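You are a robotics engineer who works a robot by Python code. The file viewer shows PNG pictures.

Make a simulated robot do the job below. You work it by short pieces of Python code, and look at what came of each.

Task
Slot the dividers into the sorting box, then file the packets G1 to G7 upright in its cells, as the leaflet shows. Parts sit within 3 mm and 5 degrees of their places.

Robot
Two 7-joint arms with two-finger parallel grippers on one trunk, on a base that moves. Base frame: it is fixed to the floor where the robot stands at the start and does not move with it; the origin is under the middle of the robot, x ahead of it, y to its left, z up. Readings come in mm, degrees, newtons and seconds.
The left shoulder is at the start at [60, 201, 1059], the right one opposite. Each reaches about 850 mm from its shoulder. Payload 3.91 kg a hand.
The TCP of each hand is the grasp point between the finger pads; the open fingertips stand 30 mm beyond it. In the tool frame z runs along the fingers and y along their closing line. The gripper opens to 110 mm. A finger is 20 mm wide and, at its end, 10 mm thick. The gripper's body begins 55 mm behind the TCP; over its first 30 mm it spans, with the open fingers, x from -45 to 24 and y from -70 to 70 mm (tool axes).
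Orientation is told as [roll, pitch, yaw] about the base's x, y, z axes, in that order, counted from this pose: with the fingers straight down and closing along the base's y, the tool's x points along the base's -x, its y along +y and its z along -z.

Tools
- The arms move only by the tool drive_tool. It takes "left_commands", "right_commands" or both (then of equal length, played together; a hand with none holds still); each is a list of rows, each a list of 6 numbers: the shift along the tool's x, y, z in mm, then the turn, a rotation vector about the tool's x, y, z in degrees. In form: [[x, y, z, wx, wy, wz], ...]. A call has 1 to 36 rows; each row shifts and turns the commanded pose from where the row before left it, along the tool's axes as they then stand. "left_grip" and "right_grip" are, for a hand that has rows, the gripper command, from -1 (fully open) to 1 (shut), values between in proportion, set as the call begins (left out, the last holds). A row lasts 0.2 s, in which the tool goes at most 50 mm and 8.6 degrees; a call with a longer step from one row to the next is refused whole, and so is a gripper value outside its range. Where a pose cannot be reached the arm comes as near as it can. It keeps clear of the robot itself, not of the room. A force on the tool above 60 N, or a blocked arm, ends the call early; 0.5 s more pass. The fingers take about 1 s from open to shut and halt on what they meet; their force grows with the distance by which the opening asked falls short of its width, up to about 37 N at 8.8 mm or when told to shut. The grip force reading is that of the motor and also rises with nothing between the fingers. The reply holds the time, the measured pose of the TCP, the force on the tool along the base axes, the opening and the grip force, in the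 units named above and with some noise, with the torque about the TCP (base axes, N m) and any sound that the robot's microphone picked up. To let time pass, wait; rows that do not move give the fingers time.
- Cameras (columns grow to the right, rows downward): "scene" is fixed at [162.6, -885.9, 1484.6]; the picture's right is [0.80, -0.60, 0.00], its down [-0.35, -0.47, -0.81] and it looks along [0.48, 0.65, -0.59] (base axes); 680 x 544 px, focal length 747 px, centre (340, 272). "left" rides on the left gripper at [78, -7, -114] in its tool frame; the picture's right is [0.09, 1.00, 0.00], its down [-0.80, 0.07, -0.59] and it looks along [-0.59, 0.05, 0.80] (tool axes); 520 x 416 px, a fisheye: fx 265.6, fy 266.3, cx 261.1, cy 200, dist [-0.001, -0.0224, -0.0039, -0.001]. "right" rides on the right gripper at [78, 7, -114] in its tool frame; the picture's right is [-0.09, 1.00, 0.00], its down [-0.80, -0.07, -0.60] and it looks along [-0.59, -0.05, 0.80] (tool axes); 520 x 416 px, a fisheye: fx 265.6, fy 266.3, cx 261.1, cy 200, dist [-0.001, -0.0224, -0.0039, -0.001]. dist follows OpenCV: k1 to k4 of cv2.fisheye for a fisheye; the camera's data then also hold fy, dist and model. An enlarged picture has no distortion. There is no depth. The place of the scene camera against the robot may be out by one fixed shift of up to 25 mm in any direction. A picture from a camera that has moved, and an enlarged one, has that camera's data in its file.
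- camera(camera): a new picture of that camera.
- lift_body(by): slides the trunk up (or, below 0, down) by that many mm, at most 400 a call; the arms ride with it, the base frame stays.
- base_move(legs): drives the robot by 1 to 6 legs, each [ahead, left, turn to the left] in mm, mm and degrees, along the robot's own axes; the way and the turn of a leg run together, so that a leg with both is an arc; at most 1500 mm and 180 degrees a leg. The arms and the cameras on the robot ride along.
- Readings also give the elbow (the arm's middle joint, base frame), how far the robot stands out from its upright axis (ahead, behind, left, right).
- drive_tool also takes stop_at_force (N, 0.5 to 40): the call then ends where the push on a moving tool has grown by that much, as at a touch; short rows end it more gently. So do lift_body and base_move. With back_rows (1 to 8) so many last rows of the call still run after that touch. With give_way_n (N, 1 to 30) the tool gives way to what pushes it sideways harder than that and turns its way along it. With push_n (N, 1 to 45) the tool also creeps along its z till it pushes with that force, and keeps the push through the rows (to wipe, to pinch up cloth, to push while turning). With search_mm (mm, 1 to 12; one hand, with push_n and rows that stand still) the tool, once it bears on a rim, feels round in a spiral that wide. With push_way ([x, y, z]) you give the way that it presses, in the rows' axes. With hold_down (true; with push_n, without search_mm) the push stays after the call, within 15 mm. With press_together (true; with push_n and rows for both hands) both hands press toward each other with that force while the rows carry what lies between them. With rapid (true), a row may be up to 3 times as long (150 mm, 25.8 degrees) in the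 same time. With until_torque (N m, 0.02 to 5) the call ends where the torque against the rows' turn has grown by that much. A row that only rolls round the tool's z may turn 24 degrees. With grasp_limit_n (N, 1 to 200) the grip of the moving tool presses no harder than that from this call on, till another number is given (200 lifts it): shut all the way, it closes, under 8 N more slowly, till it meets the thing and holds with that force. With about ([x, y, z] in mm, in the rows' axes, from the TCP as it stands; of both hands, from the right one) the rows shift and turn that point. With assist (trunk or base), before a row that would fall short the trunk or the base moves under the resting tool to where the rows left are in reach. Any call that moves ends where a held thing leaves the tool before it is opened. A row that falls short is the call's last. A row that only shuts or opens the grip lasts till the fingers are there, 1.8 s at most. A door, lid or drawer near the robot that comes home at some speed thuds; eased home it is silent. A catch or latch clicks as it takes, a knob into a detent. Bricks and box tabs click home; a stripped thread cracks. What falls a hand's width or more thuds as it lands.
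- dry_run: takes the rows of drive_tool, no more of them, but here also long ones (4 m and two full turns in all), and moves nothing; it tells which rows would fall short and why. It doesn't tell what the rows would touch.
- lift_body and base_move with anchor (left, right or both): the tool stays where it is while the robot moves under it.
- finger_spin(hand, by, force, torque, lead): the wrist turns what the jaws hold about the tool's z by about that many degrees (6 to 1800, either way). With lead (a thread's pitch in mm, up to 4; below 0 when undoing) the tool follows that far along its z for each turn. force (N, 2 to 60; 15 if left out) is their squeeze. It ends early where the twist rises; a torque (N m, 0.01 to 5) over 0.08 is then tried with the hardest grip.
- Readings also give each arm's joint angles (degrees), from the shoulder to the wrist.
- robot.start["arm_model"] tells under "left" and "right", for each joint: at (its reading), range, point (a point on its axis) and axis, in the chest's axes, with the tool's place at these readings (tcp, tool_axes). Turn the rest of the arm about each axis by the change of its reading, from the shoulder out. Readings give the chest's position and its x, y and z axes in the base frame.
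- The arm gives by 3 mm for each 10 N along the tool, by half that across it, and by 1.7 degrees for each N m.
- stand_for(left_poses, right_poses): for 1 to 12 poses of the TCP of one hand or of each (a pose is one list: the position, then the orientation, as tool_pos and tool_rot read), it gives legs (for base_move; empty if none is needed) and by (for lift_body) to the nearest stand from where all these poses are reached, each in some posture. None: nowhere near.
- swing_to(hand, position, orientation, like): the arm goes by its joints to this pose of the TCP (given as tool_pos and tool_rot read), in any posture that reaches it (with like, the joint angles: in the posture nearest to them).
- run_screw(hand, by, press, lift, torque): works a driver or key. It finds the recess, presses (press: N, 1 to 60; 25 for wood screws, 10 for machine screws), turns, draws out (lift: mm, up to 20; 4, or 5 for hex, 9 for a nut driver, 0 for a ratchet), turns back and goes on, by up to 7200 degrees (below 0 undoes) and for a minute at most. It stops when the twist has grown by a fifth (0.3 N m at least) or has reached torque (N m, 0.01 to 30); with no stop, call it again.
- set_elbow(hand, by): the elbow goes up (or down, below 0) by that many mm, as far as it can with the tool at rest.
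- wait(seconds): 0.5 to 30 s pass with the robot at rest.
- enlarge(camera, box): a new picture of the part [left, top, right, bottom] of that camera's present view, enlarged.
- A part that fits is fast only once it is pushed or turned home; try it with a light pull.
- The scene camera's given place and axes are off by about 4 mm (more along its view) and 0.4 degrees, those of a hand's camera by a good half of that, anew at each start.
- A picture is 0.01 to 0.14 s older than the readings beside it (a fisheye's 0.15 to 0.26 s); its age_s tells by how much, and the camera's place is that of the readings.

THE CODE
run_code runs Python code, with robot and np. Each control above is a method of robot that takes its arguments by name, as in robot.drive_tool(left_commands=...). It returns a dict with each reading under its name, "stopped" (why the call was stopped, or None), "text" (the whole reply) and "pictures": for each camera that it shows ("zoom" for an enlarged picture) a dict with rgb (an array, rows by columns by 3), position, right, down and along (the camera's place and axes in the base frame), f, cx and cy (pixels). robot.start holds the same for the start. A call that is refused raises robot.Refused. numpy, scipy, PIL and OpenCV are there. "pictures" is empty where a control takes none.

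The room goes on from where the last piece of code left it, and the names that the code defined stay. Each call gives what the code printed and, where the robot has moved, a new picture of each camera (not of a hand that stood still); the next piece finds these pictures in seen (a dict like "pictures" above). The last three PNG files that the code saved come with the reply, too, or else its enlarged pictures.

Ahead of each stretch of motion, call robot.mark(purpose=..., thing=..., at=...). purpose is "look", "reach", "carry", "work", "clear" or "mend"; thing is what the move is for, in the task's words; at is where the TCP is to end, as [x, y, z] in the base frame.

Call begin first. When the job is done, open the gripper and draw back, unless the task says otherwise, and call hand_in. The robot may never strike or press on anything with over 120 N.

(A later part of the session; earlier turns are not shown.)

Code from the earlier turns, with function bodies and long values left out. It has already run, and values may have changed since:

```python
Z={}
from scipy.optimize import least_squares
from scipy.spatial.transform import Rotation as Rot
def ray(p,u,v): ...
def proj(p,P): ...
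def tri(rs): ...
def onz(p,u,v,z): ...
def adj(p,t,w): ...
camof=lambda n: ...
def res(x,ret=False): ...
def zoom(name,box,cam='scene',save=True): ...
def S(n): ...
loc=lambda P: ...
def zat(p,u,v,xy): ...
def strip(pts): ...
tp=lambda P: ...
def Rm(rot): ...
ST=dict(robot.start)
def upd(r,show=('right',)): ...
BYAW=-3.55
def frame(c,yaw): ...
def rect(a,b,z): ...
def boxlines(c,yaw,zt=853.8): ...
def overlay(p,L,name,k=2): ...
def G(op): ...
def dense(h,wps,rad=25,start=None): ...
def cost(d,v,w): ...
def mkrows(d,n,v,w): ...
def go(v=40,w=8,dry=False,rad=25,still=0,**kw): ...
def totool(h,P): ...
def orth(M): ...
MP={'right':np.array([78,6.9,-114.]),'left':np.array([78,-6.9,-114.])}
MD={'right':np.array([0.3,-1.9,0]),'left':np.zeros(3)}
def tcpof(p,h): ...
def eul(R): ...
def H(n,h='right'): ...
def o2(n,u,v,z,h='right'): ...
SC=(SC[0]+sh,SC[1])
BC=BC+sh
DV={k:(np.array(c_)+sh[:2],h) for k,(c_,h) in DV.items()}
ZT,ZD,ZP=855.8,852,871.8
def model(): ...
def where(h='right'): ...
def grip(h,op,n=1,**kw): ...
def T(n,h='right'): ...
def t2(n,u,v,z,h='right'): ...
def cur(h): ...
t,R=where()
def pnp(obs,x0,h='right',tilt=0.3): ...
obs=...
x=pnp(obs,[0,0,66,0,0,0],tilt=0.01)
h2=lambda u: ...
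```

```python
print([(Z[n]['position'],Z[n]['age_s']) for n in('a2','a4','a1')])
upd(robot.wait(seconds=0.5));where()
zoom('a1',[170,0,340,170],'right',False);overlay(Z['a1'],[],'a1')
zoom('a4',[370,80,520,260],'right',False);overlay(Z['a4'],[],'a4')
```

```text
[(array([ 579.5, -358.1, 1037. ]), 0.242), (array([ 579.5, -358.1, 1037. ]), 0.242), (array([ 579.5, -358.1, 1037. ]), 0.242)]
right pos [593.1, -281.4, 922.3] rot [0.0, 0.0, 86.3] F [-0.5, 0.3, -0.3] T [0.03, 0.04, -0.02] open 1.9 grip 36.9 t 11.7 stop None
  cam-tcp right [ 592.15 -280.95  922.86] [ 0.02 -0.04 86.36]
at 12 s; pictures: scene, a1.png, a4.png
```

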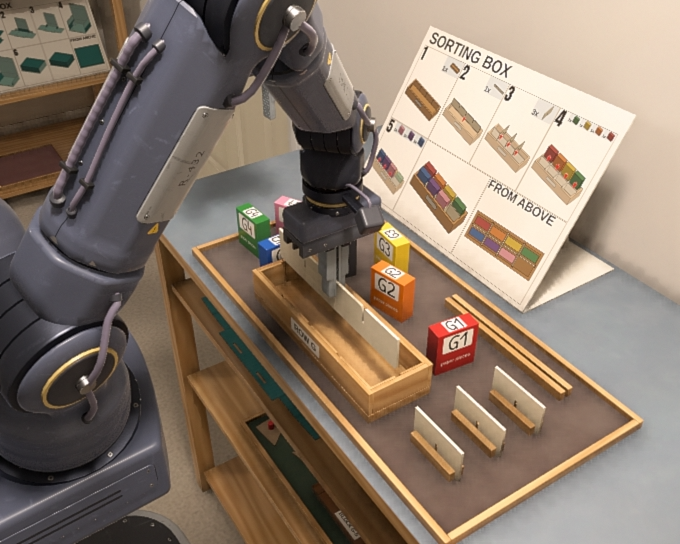

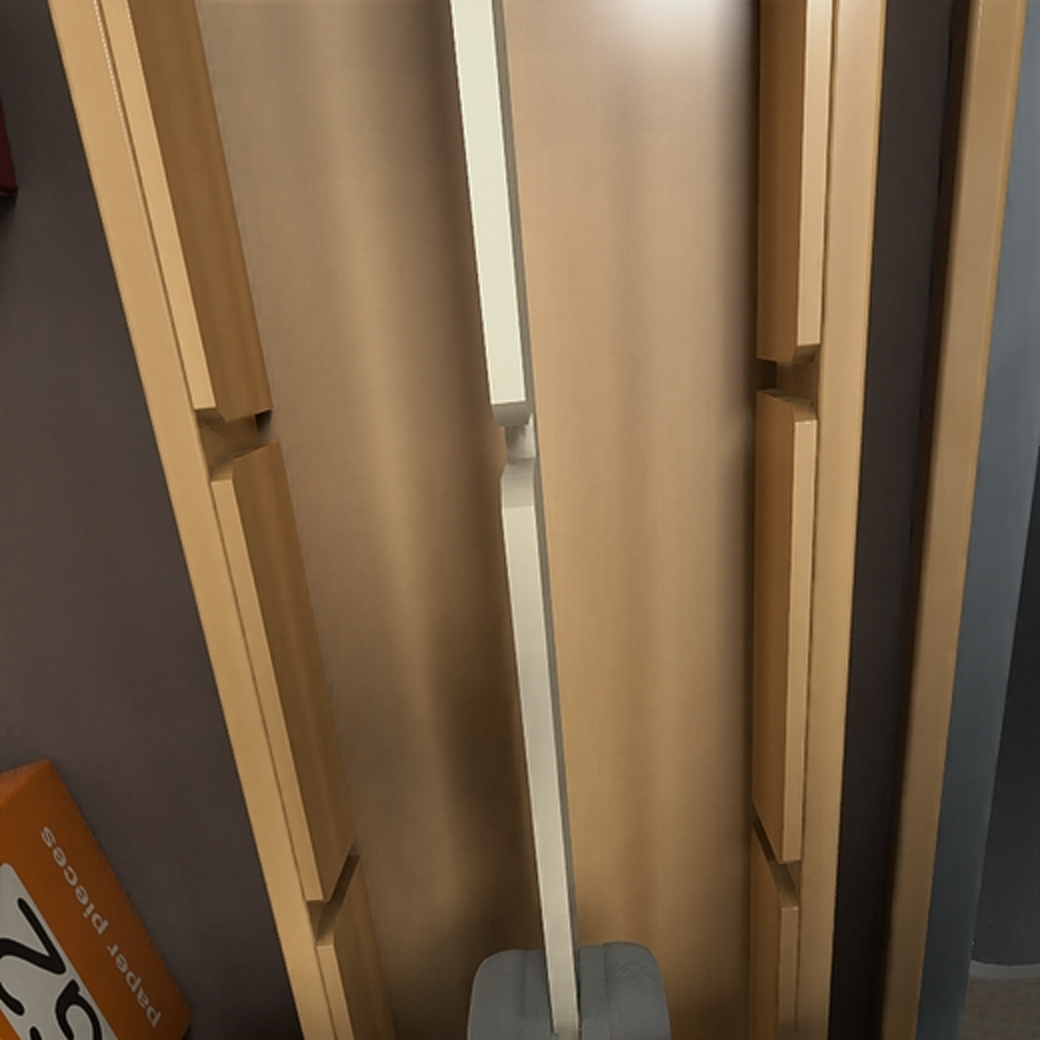

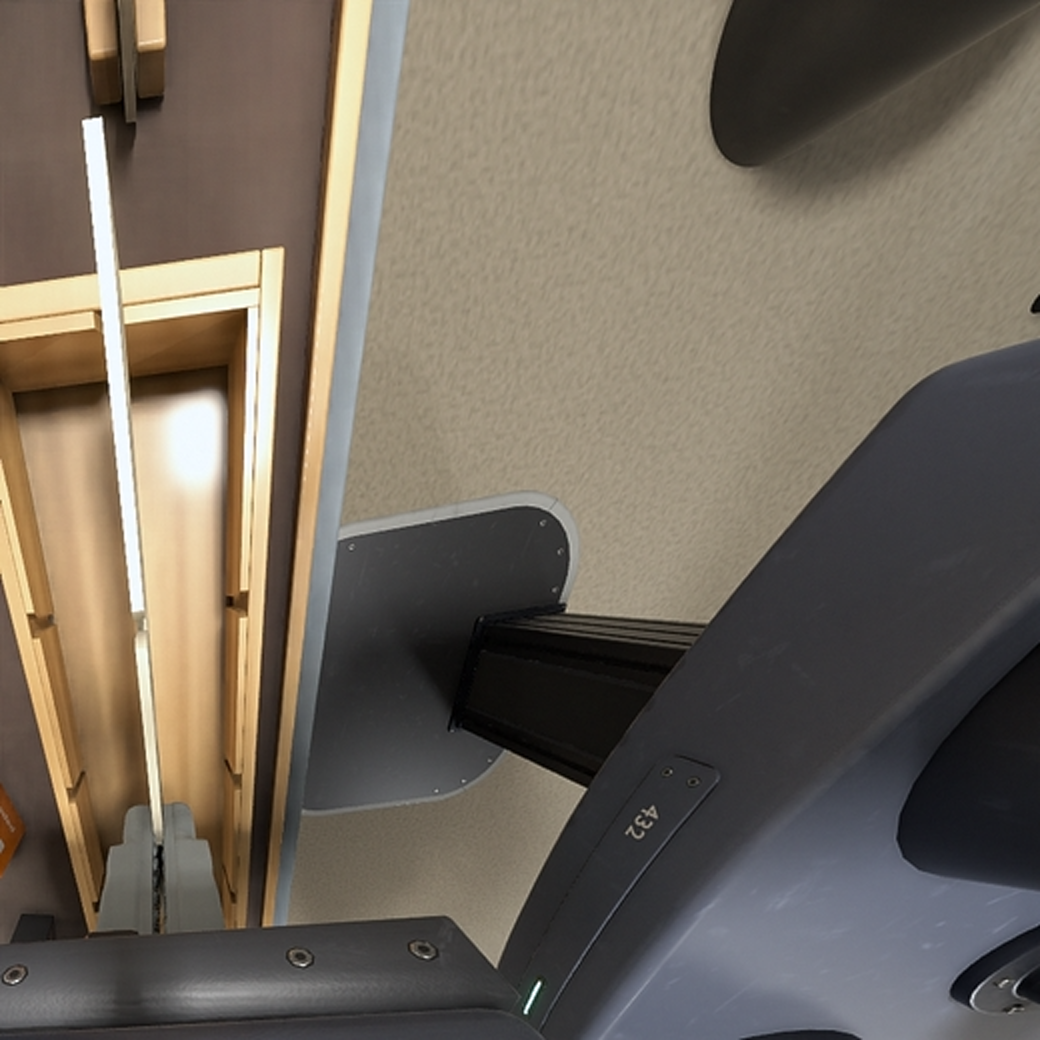

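```python
obs=[('a4',284,247,[143.6,46.6,0]),('a4',248,308,[134.6,37.7,0]),('a4',97,328,[134.6,-4.1,0]),
('a1',214,407,[72.1,-37.7,0]),('a1',232,479,[63.9,-37.7,0]),('a1',798,346,[72.1,37.7,0]),('a1',796,422,[63.9,37.7,0]),
('a1',323,900,[4.1,-37.7,0]),('a1',333,944,[-4.1,-37.7,0]),('a1',783,861,[4.1,37.7,0]),('a1',781,907,[-4.1,37.7,0])]
x=pnp(obs,[0,0,66,0,0,0],tilt=0.1)
t,R=cur('right');print(t+R@x[:3])
zoom('a3',[200,160,280,235],'left',False);overlay(Z['a3'],[],'a3')
zoom('s1',[335,320,449,411],save=False);overlay(S('s1'),[frame(BC,BYAW)([[s_,-137.4,820],[s_,-137.4,915]]) for s_ in(-1.5,1.5)],'s1')
zoom('s2',[240,220,354,311],save=False);overlay(S('s2'),[frame(BC,BYAW)([[s_,137.4,820],[s_,137.4,915]]) for s_ in(-1.5,1.5)],'s2')
```

```text
pose [ 0.33 -2.75 67.17  0.04 -0.06  0.12] res [ 1.49 -1.85  0.69 -0.53 -1.92  0.75  1.6   0.28 -0.53  0.83 -0.54  0.58 -0.73  0.86 -0.01 -1.89 -0.03 -0.25 -0.29 -0.73  0.34  0.76  0.65 -0.97]
[ 594.85 -281.4   855.69]
at 12 s; pictures: a3.png, s1.png, s2.png
```

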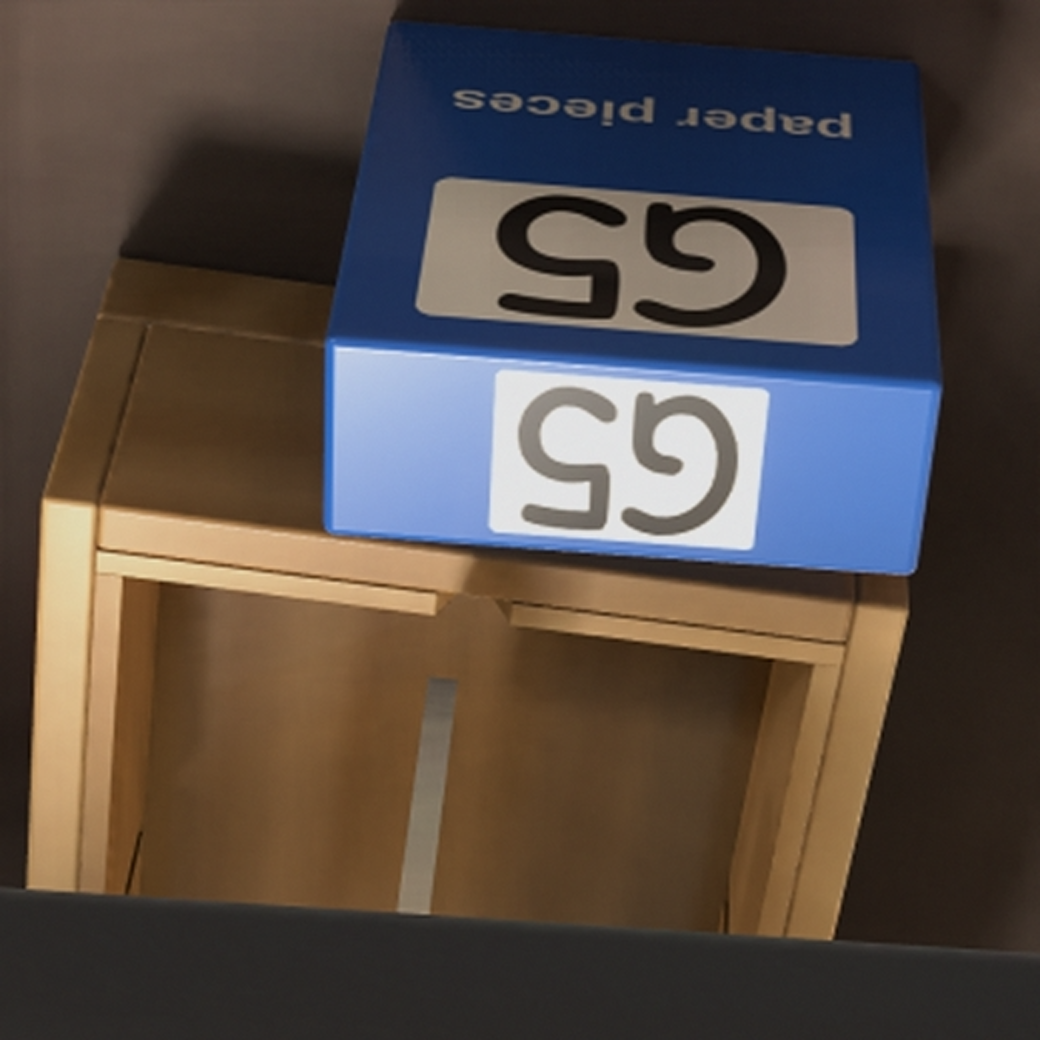

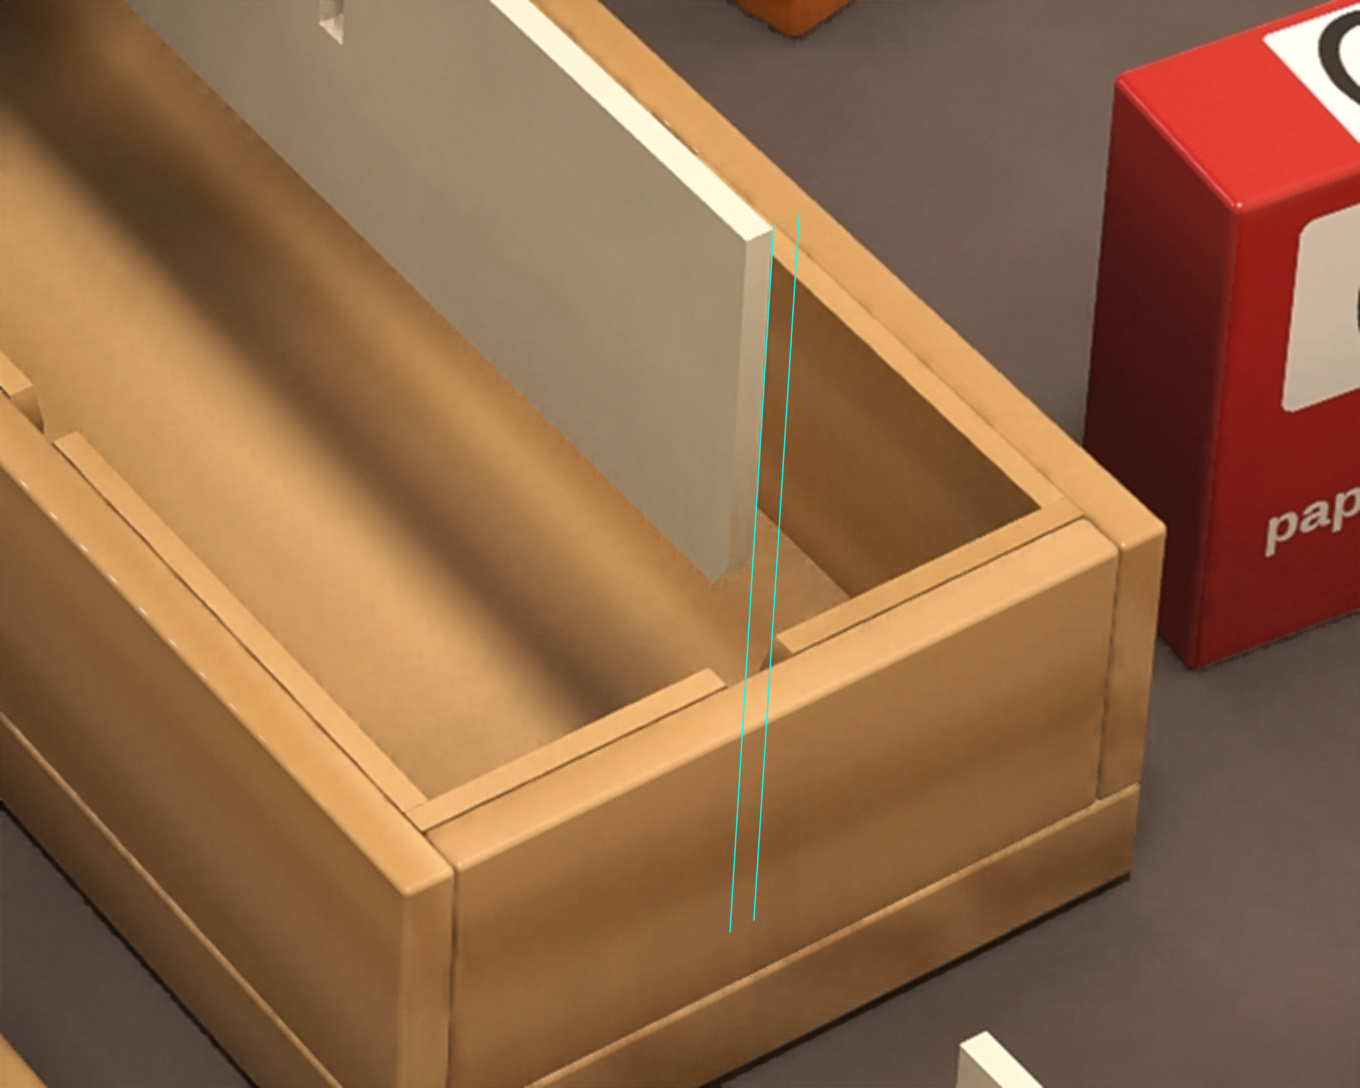

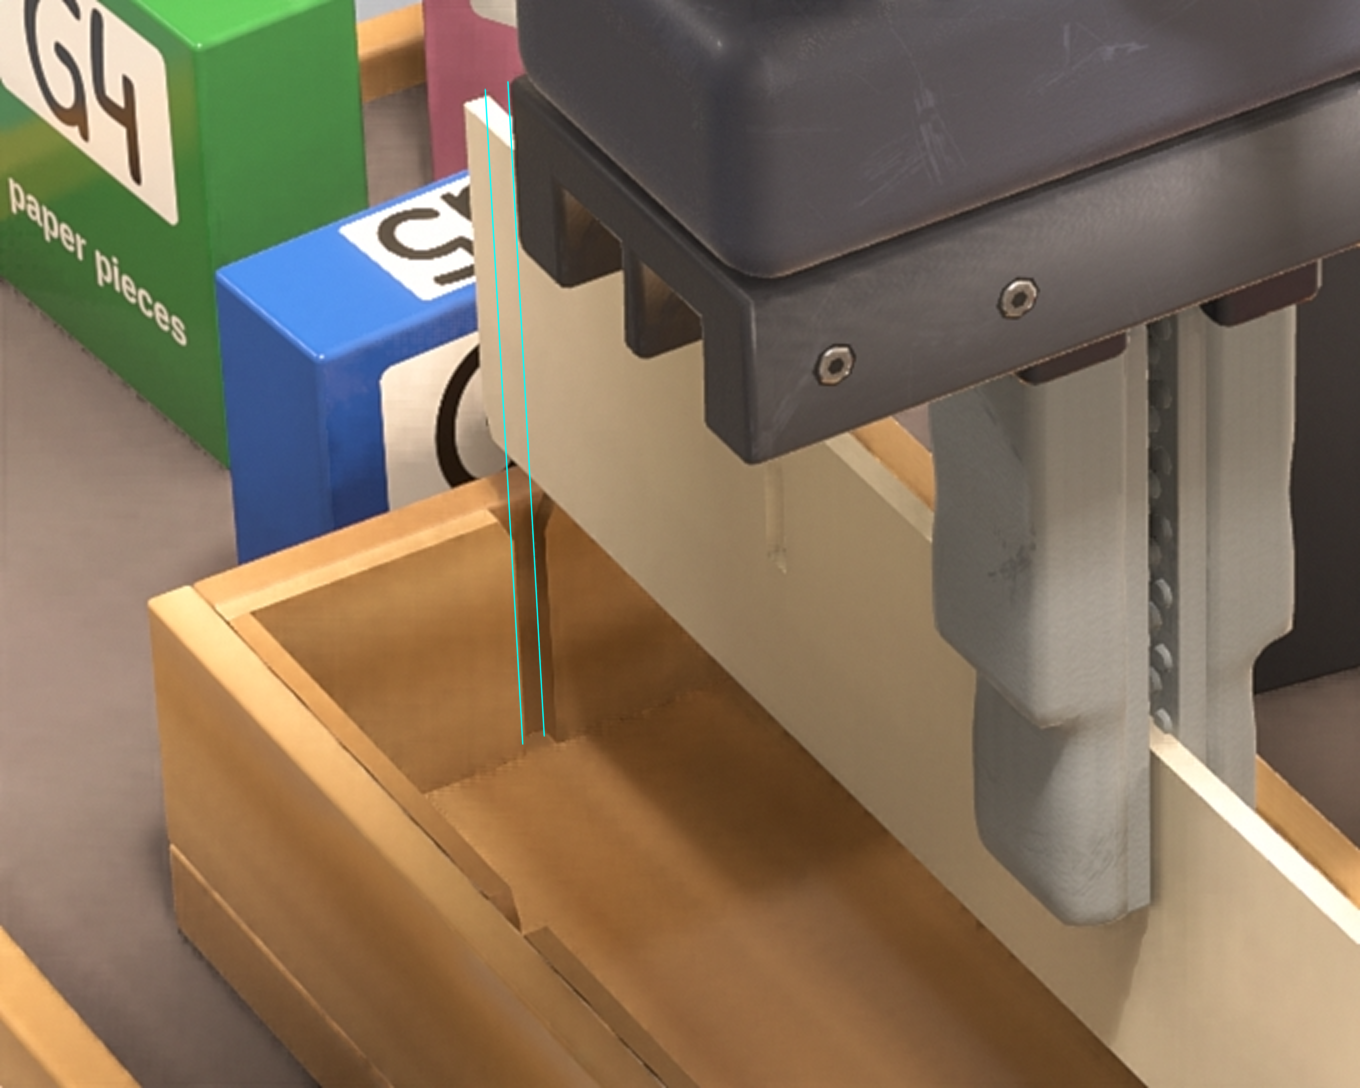

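```python
def rel(h,rows,**kw):return upd(robot.drive_tool(**{h+'_commands':[list(map(float,list(r)+[0]*(6-len(r)))) for r in rows]},**kw),(h,))
robot.mark(purpose='carry',thing='long divider',at=[595,-281.4,873])
rel('right',[[-0.1,-2.8,4,0,0,-0.05]]+[[0,0,5]]*8+[[0,0,2]]*4,stop_at_force=8);where()
zoom('s1',[235,225,465,425],save=False);overlay(S('s1'),[],'s1')
```

```text
right pos [598.4, -280.6, 875.1] rot [0.1, -0.1, 86.5] F [-2.9, -0.8, 0.0] T [0.06, 0.02, -0.03] open 1.9 grip 37.3 t 14.8 stop stopped in row 13 (right hand): the force on the tool changed by as much as was asked; the commanded pose now lies on the row's line, as far along as the tool got
  | right joints allow a turn about the tool's z of: [300.0, -150.0]
  | stopped in row 13 (right hand): the force on the tool changed by as much as was asked; the commanded pose now lies on the row's line, as far along as the tool got
  cam-tcp right [ 597.08 -280.56  874.74] [ 0.1  -0.09 86.46]
at 15 s; pictures: scene, right, s1.png
```

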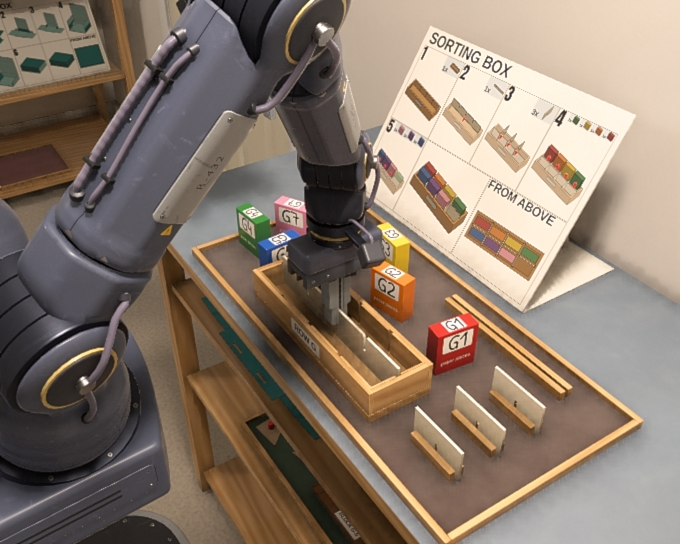

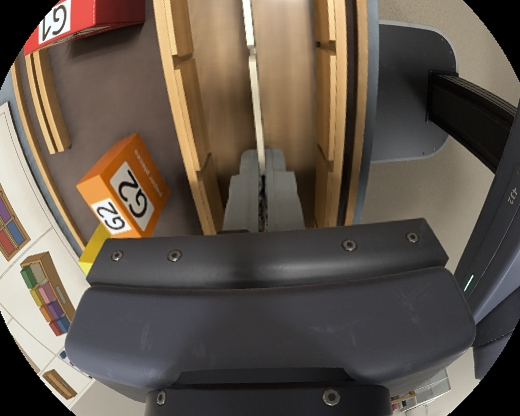

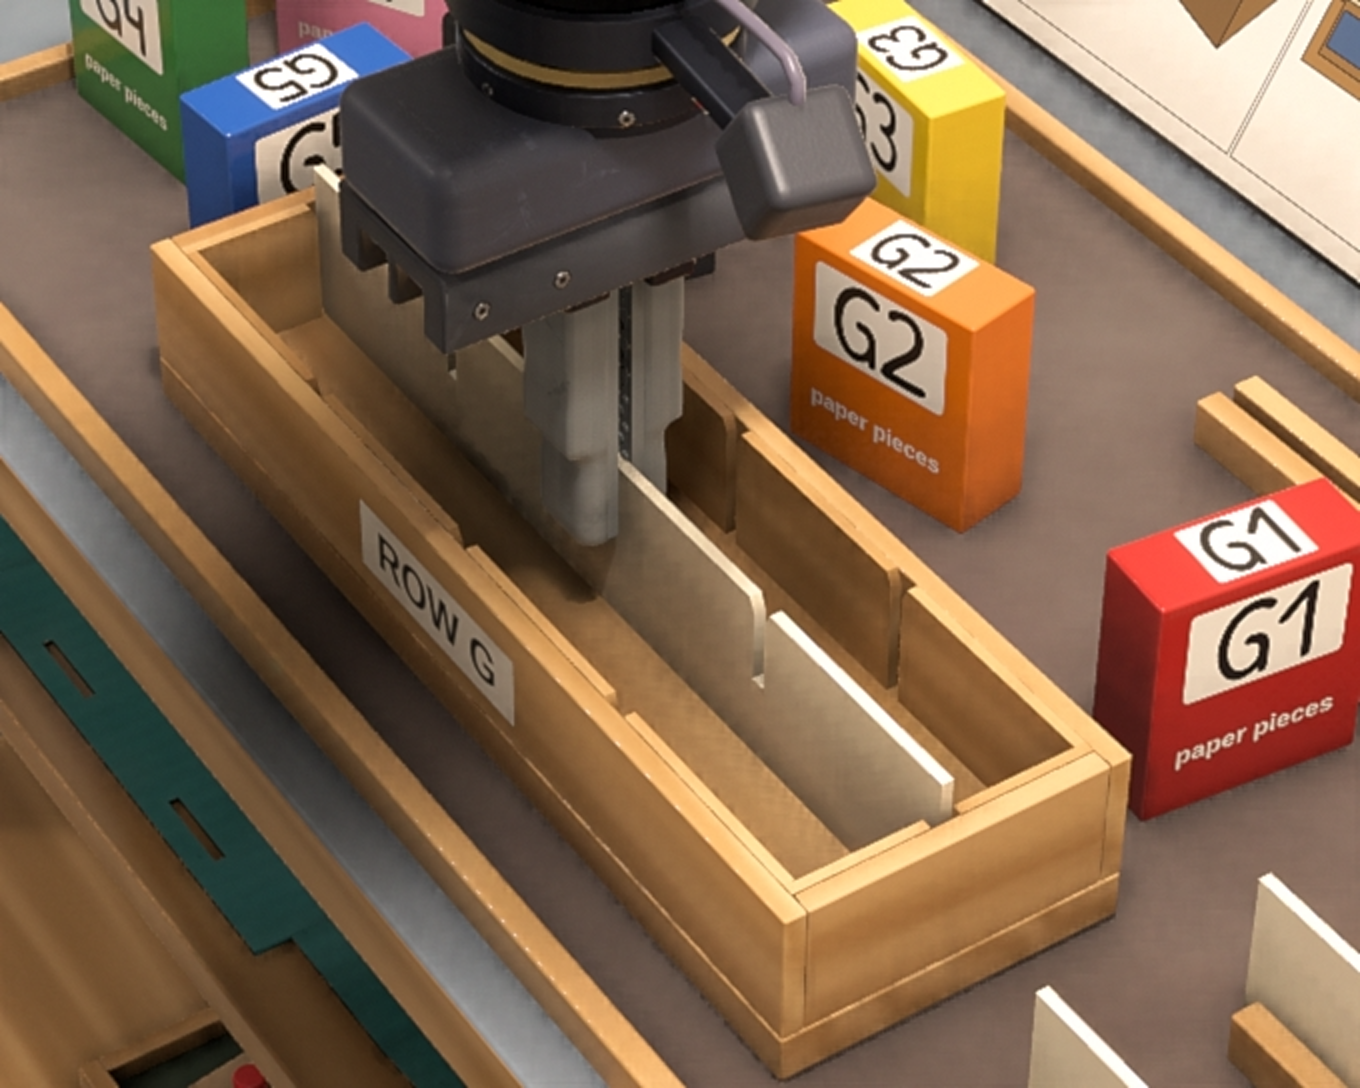

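```python
Ld=[frame(BC,BYAW)([[-1.5,-137.4,819.3],[-1.5,-137.4,864.3],[-1.5,137.4,864.3],[-1.5,137.4,819.3],[-1.5,-137.4,819.3]])]
zoom('s1',[335,320,449,411],save=False);overlay(S('s1'),Ld,'s1')
zoom('s2',[240,230,354,321],save=False);overlay(S('s2'),Ld,'s2')
```

```text
at 15 s; pictures: s1.png, s2.png
```

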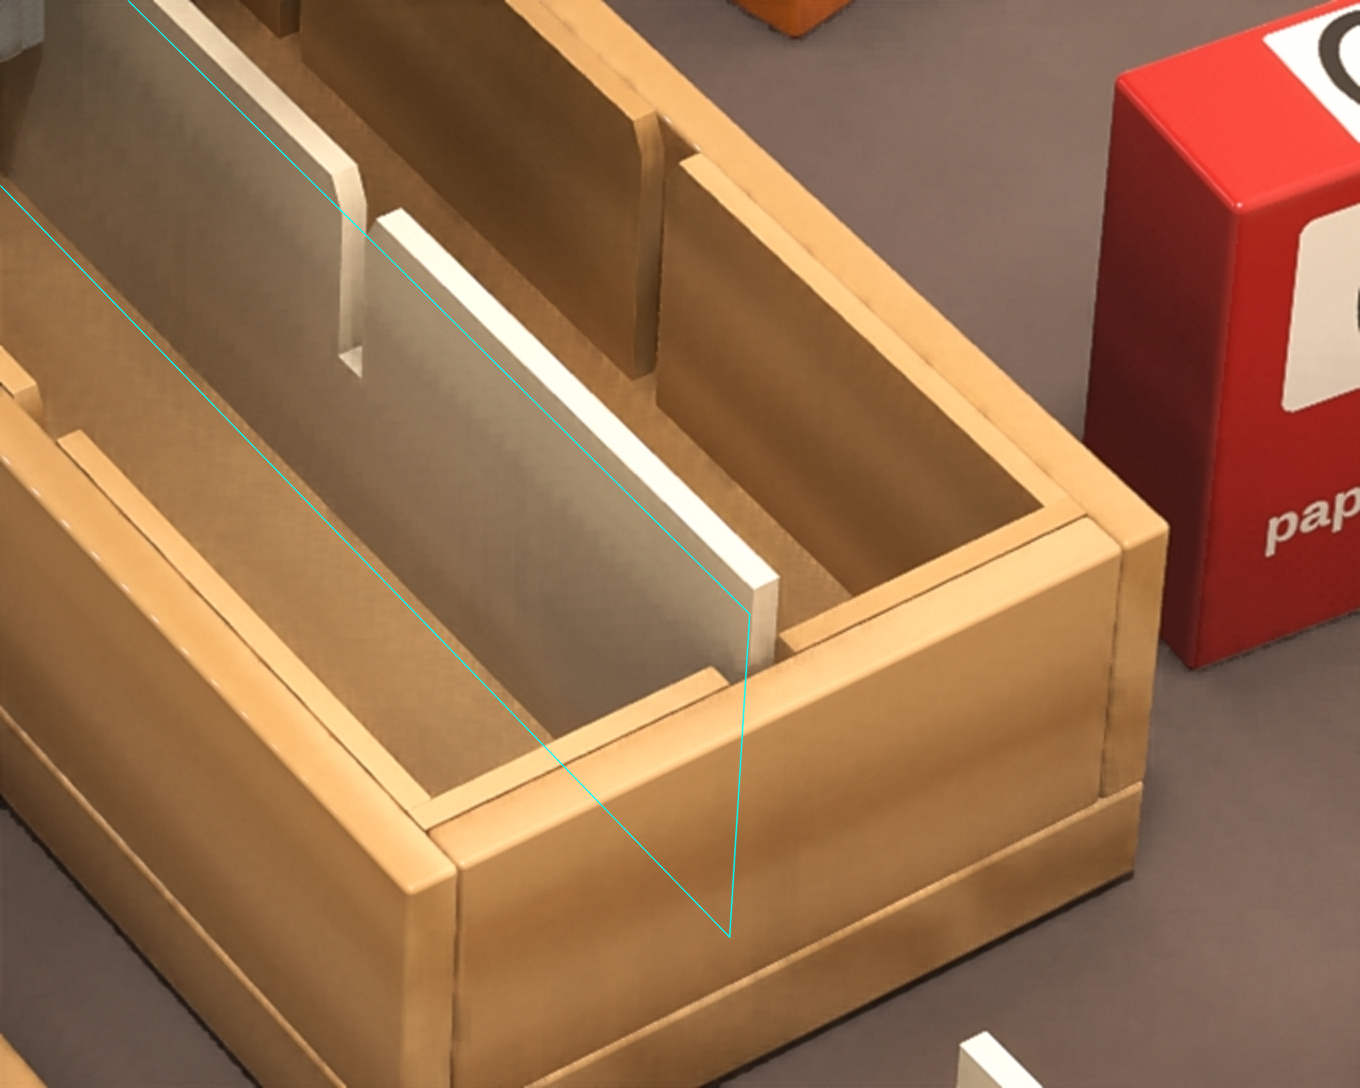

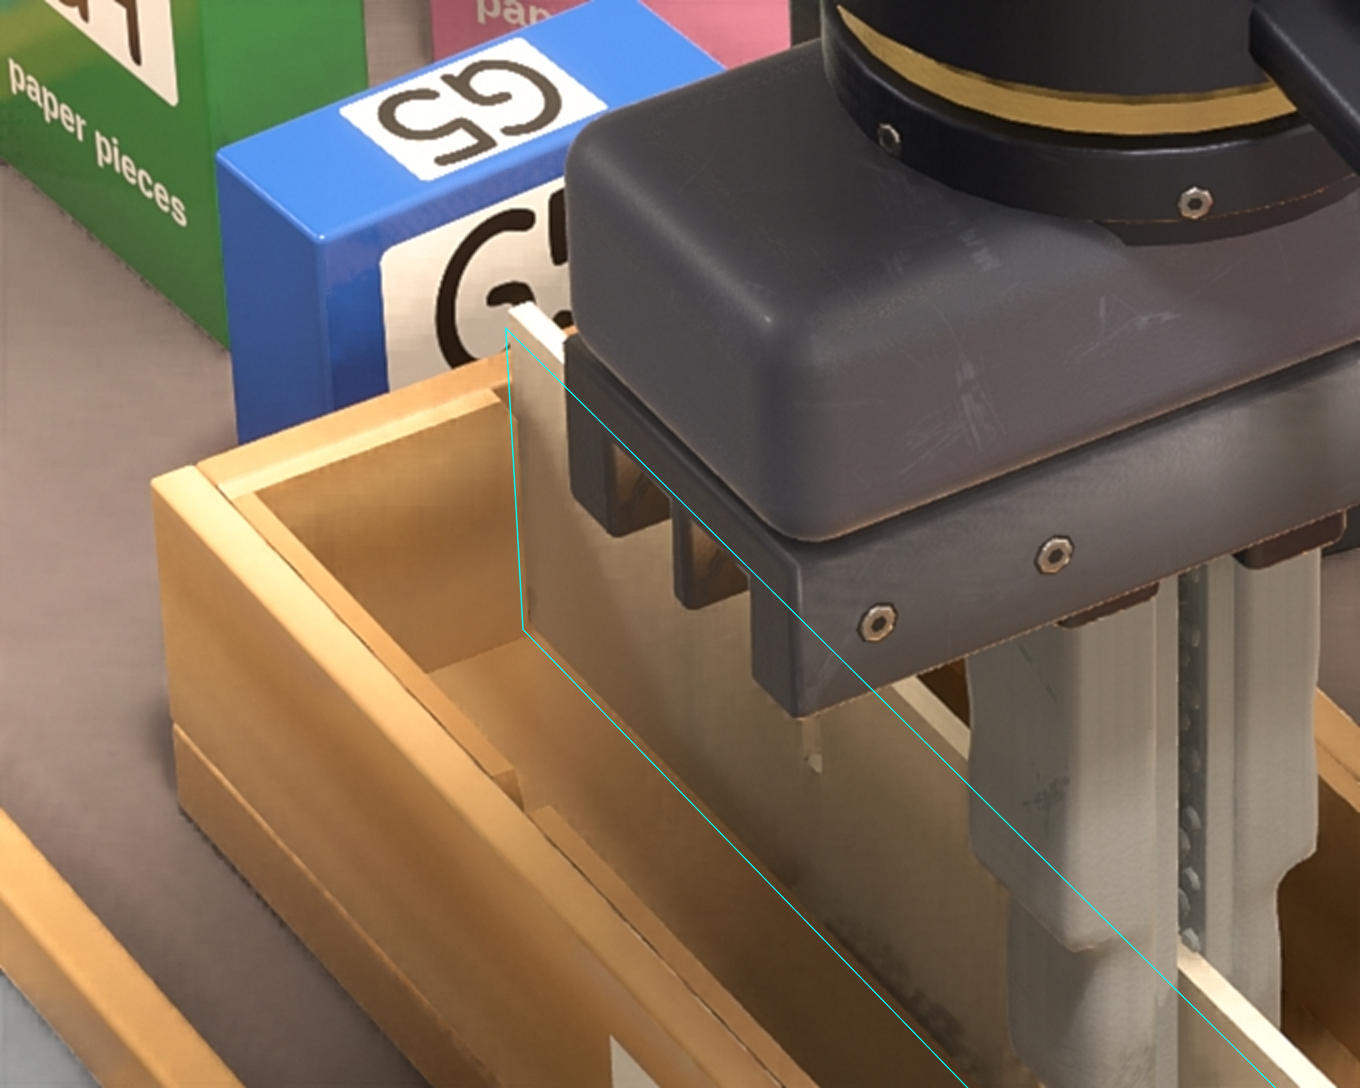

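```python
robot.mark(purpose='clear',thing='long divider',at=[597,-281,925])
grip('right',22)
t,R=cur('right')
EU=frame([0,0],BYAW)([1,0,0]);EV=frame([0,0],BYAW)([0,1,0])
OFF=np.array([0.8,0.4,0])
def dpos(k,z):return np.array([*DV[k][0],z])+16*EV+OFF
robot.mark(purpose='reach',thing='first short divider',at=list(dpos('D1',862)))
go(right=[([t[0],t[1],928],86.45),(dpos('D1',928),86.45),(dpos('D1',892),86.45)],v=35,still=2);where()
zoom('a1',[170,0,350,230],'right',False);overlay(H('a1'),model(),'a1')
zoom('s1',[235,225,465,425],save=False);overlay(S('s1'),Ld,'s1')
```

```text
right pos [597.2, -281.0, 874.8] rot [0.1, -0.1, 86.5] F [-0.6, 0.1, -0.4] T [-0.02, -0.01, -0.03] open 21.9 grip 0.1 t 15.7 stop None
  | right joints allow a turn about the tool's z of: [300.0, -150.0]
right pos [573.3, -487.3, 892.8] rot [-0.1, -0.1, 86.5] F [0.3, 0.8, -1.1] T [-0.02, 0.0, 0.02] open 21.9 grip 0.1 t 18.1 stop None
  | right joints allow a turn about the tool's z of: [330.0, -100.0]
  cam-tcp right [ 573.15 -487.44  892.86] [-0.12 -0.05 86.51]
at 18 s; pictures: scene, right, a1.png, s1.png
```

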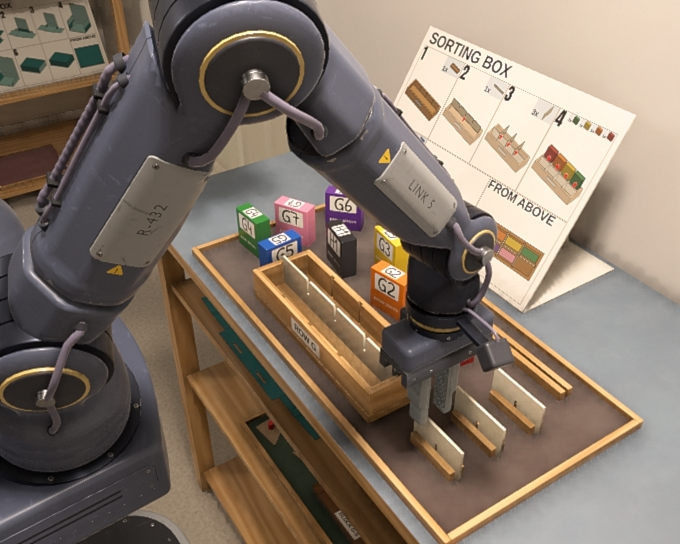

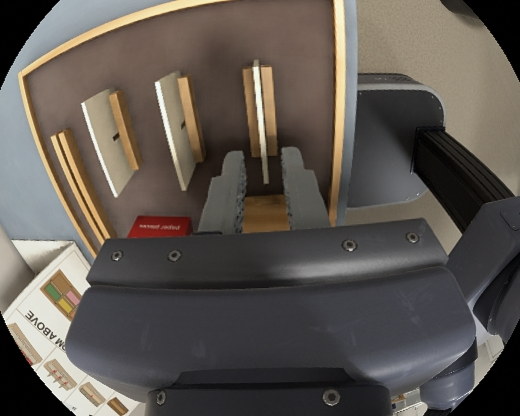

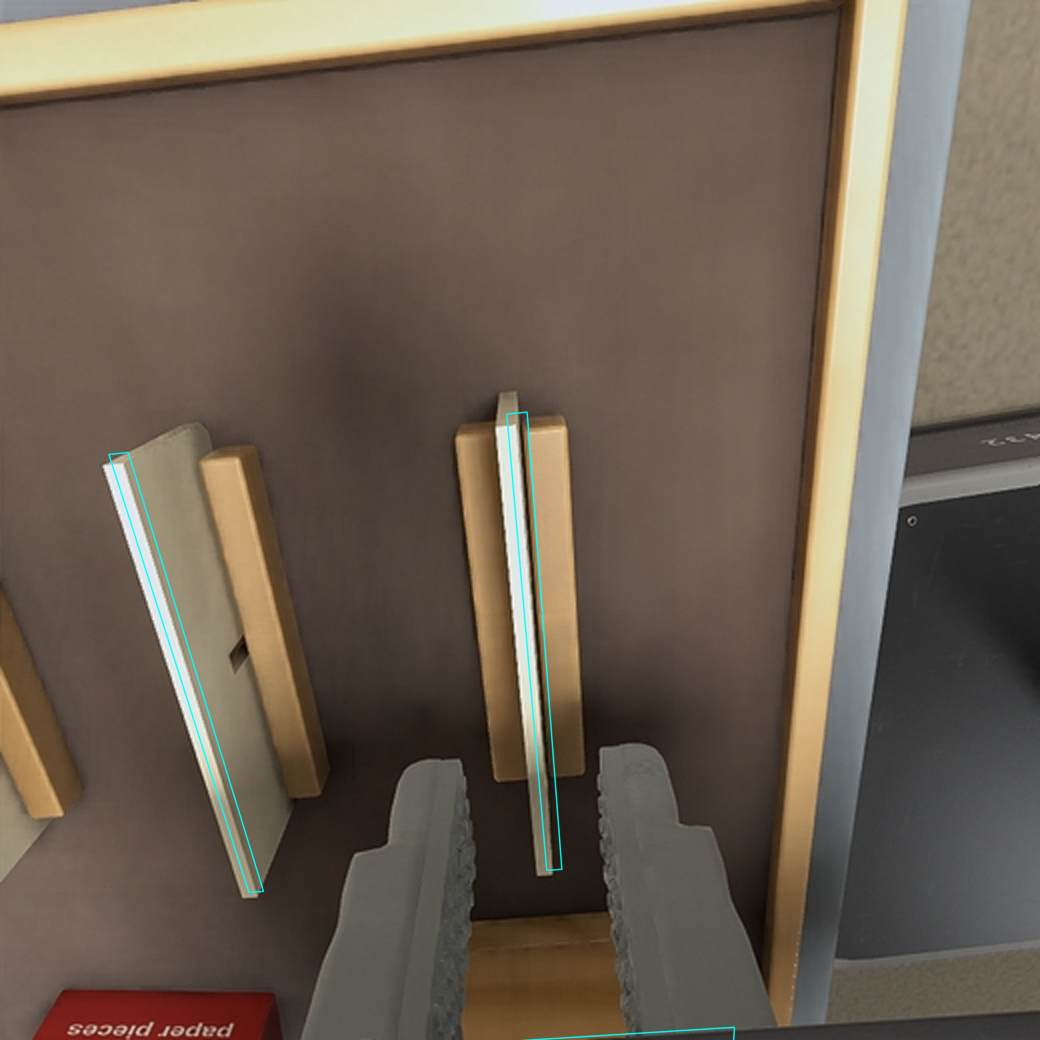

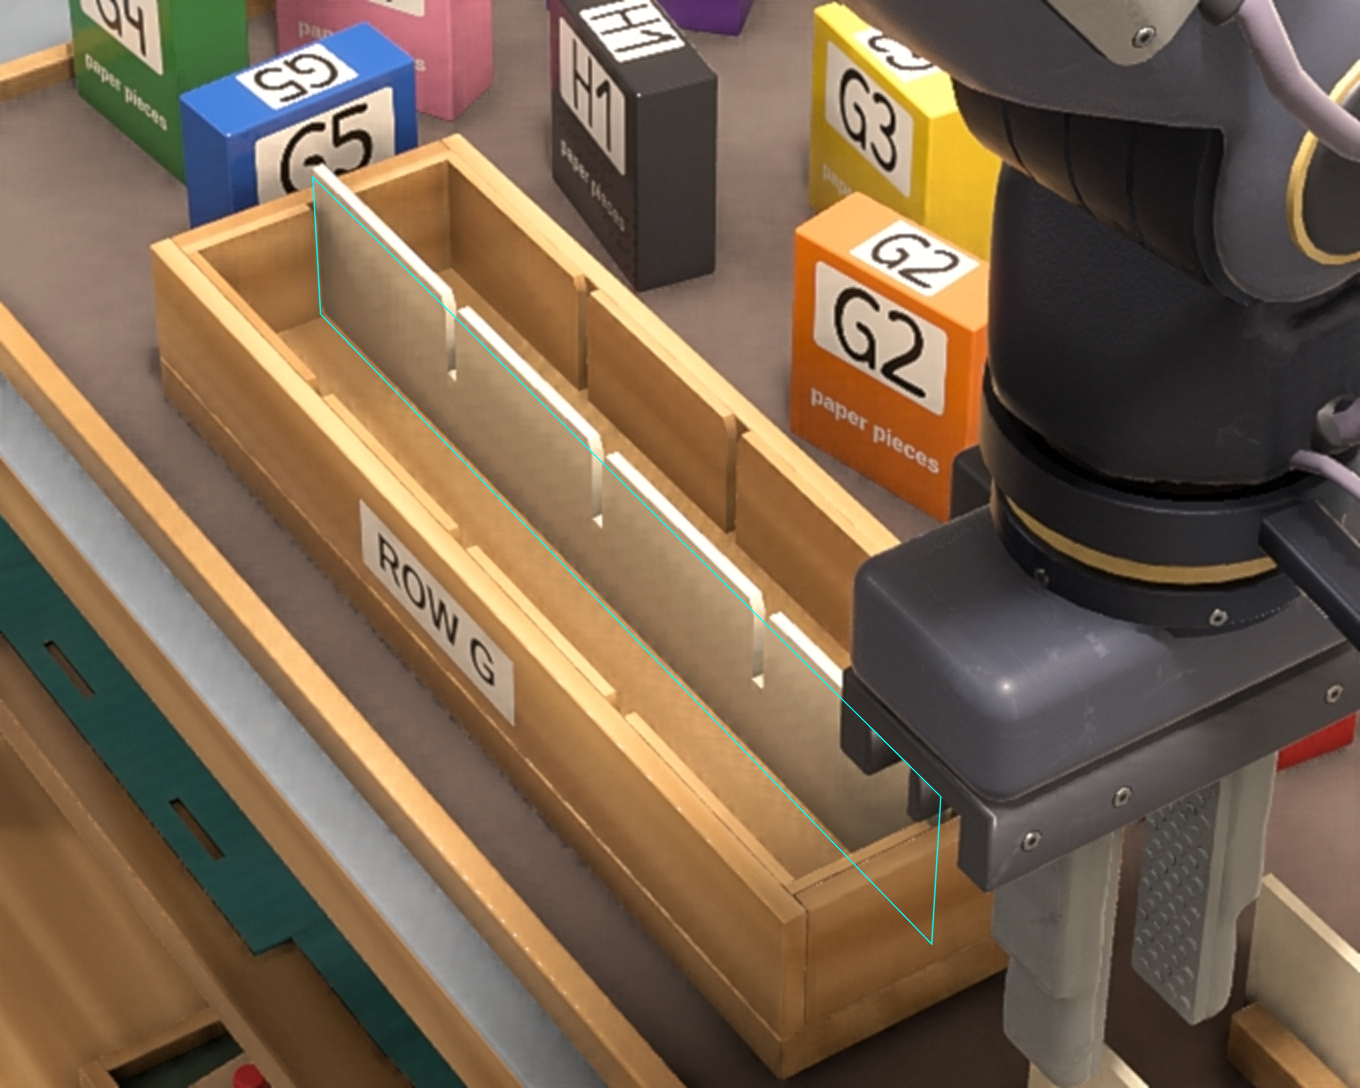

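```python
def strip_t(n,a,b,L=80.1,h='right'):
    c0=MP[h]+MD[h];A_=t2(n,*a,50,h)-c0;B_=t2(n,*b,50,h)-c0;k=L/np.linalg.norm(A_-B_);A_=A_*k+c0;B_=B_*k+c0;d=A_-B_
    m=(A_+B_)/2;ang=np.degrees(np.arctan2(d[1],d[0]));t,R=cur(h);print('tool',m,'ang',round(ang,2),'base',t+R@m);return m,ang
m,ang=strip_t('a1',(507,425),(544,875));m2,ang2=strip_t('a1',(114,463),(250,897))
dz=m[2]-9;d=np.array([m[0]-17,m[1]])
rel('right',[[d[0]*.6,d[1]*.6,dz*.2,0,0,ang],[d[0]*.4,d[1]*.4,dz*.4],[0,0,dz*.3],[0,0,dz*.1]]);where()
grip('right',0)
zoom('a1',[170,0,350,230],'right',False);overlay(H('a1'),[],'a1')
```

```text
tool [17.54  0.32 41.75] ang 0.42 base [ 571.86 -504.89  851.1 ]
tool [ 17.74 -59.68  41.33] ang 0.36 base [ 631.73 -508.76  851.64]
right pos [572.0, -489.8, 860.6] rot [-0.1, 0.0, 86.1] F [-0.2, 0.5, -0.5] T [0.01, 0.01, -0.02] open 21.9 grip 0.0 t 19.3 stop None
  | right joints allow a turn about the tool's z of: [330.0, -110.0]
  cam-tcp right [ 571.78 -490.34  860.28] [-0.13  0.02 86.  ]
right pos [572.5, -489.6, 860.0] rot [0.0, 0.0, 86.1] F [0.6, 0.3, 0.7] T [-0.01, 0.01, -0.01] open 1.7 grip 37.1 t 20.1 stop None
  | right joints allow a turn about the tool's z of: [330.0, -110.0]
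at 20 s; pictures: scene, right, a1.png
```

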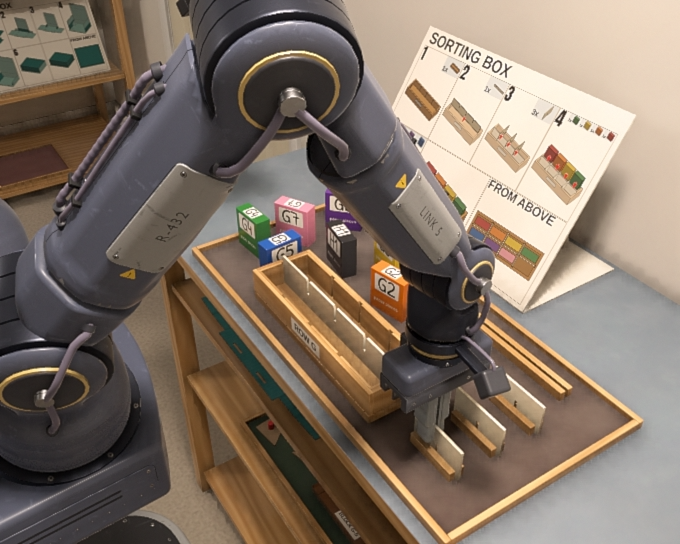

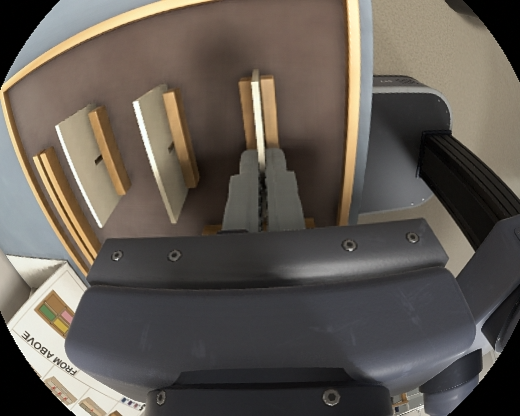

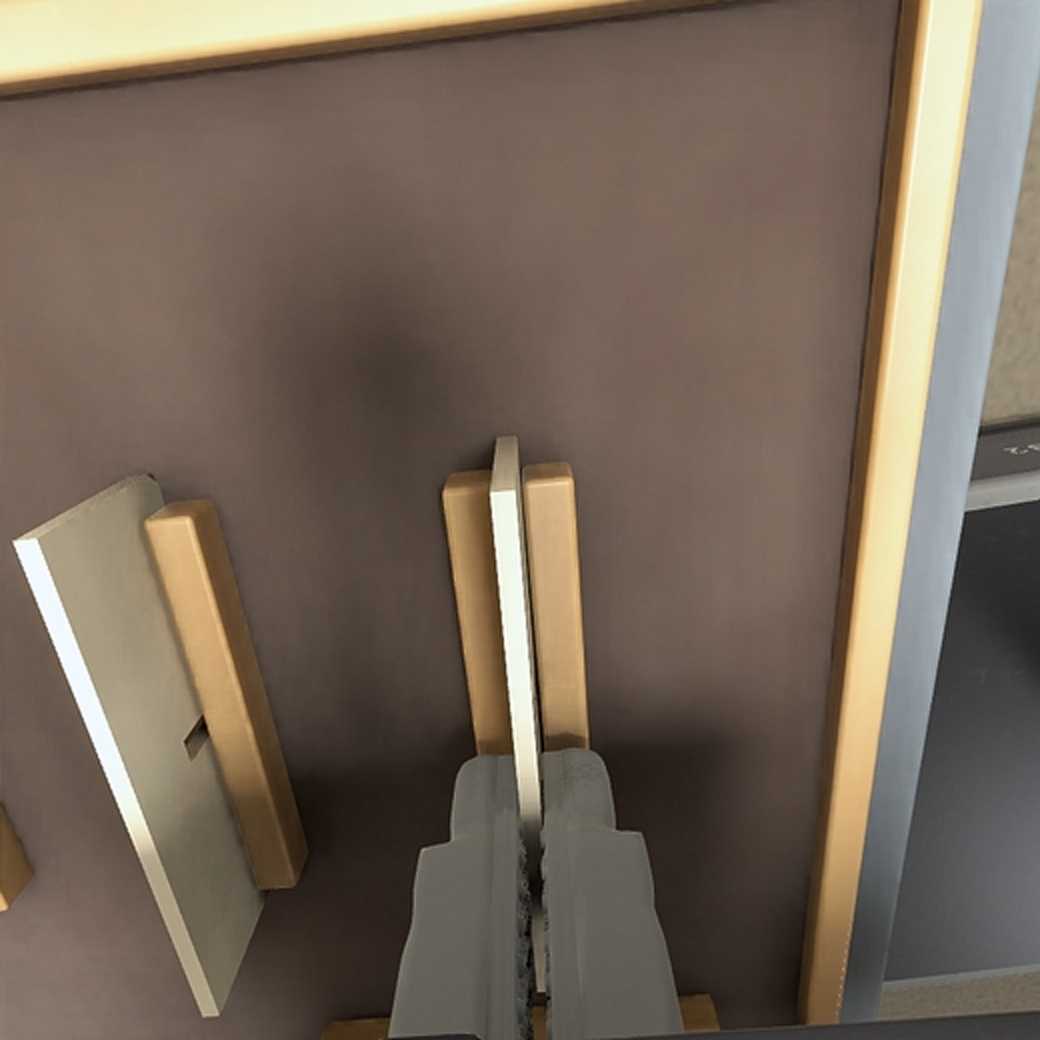

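```python
mh,ah=strip_t('a1',(503,490),(541,992))
BA=np.array([595.7,-281.0,0])
def bp(u,v,z):return BA+u*EU+v*EV+[0,0,z]
t,R=cur('right')
robot.mark(purpose='carry',thing='first short divider',at=list(bp(mh[0],68,874)))
go(right=[([t[0],t[1],948],86.1),(bp(mh[0],68,948),BYAW),(bp(mh[0],68,923),BYAW)],v=32,rad=20,still=2);where()
def lookslot(v):
    zoom('a1',[150,30,370,235],'right',False);overlay(H('a1'),[],'a1')
    u0,v0=proj(adj(robot.start['pictures']['scene'],*SC),frame(BC,BYAW)([0,v,868]))[0]
    zoom('s1',[int(u0-60),int(v0-48),int(u0+60),int(v0+48)],save=False)
    overlay(S('s1'),[frame(BC,BYAW)([[a,v+b,856],[a,v+b,915]]) for a in(-40,40) for b in(-1.5,1.5)],'s1')
BC=BC+0.4*EU
lookslot(68)
```

```text
tool [15.03 -0.39  8.55] ang 1.17 base [ 571.89 -505.1   851.36]
right pos [612.3, -214.0, 922.3] rot [-0.1, -0.1, -3.3] F [-0.6, -0.2, -0.5] T [-0.02, -0.02, -0.02] open 1.7 grip 37.4 t 24.0 stop None
  | right joints allow a turn about the tool's z of: [200.0, -240.0]
  cam-tcp right [ 612.95 -215.27  921.82] [-0.07 -0.14 -3.33]
at 24 s; pictures: scene, right, a1.png, s1.png
```

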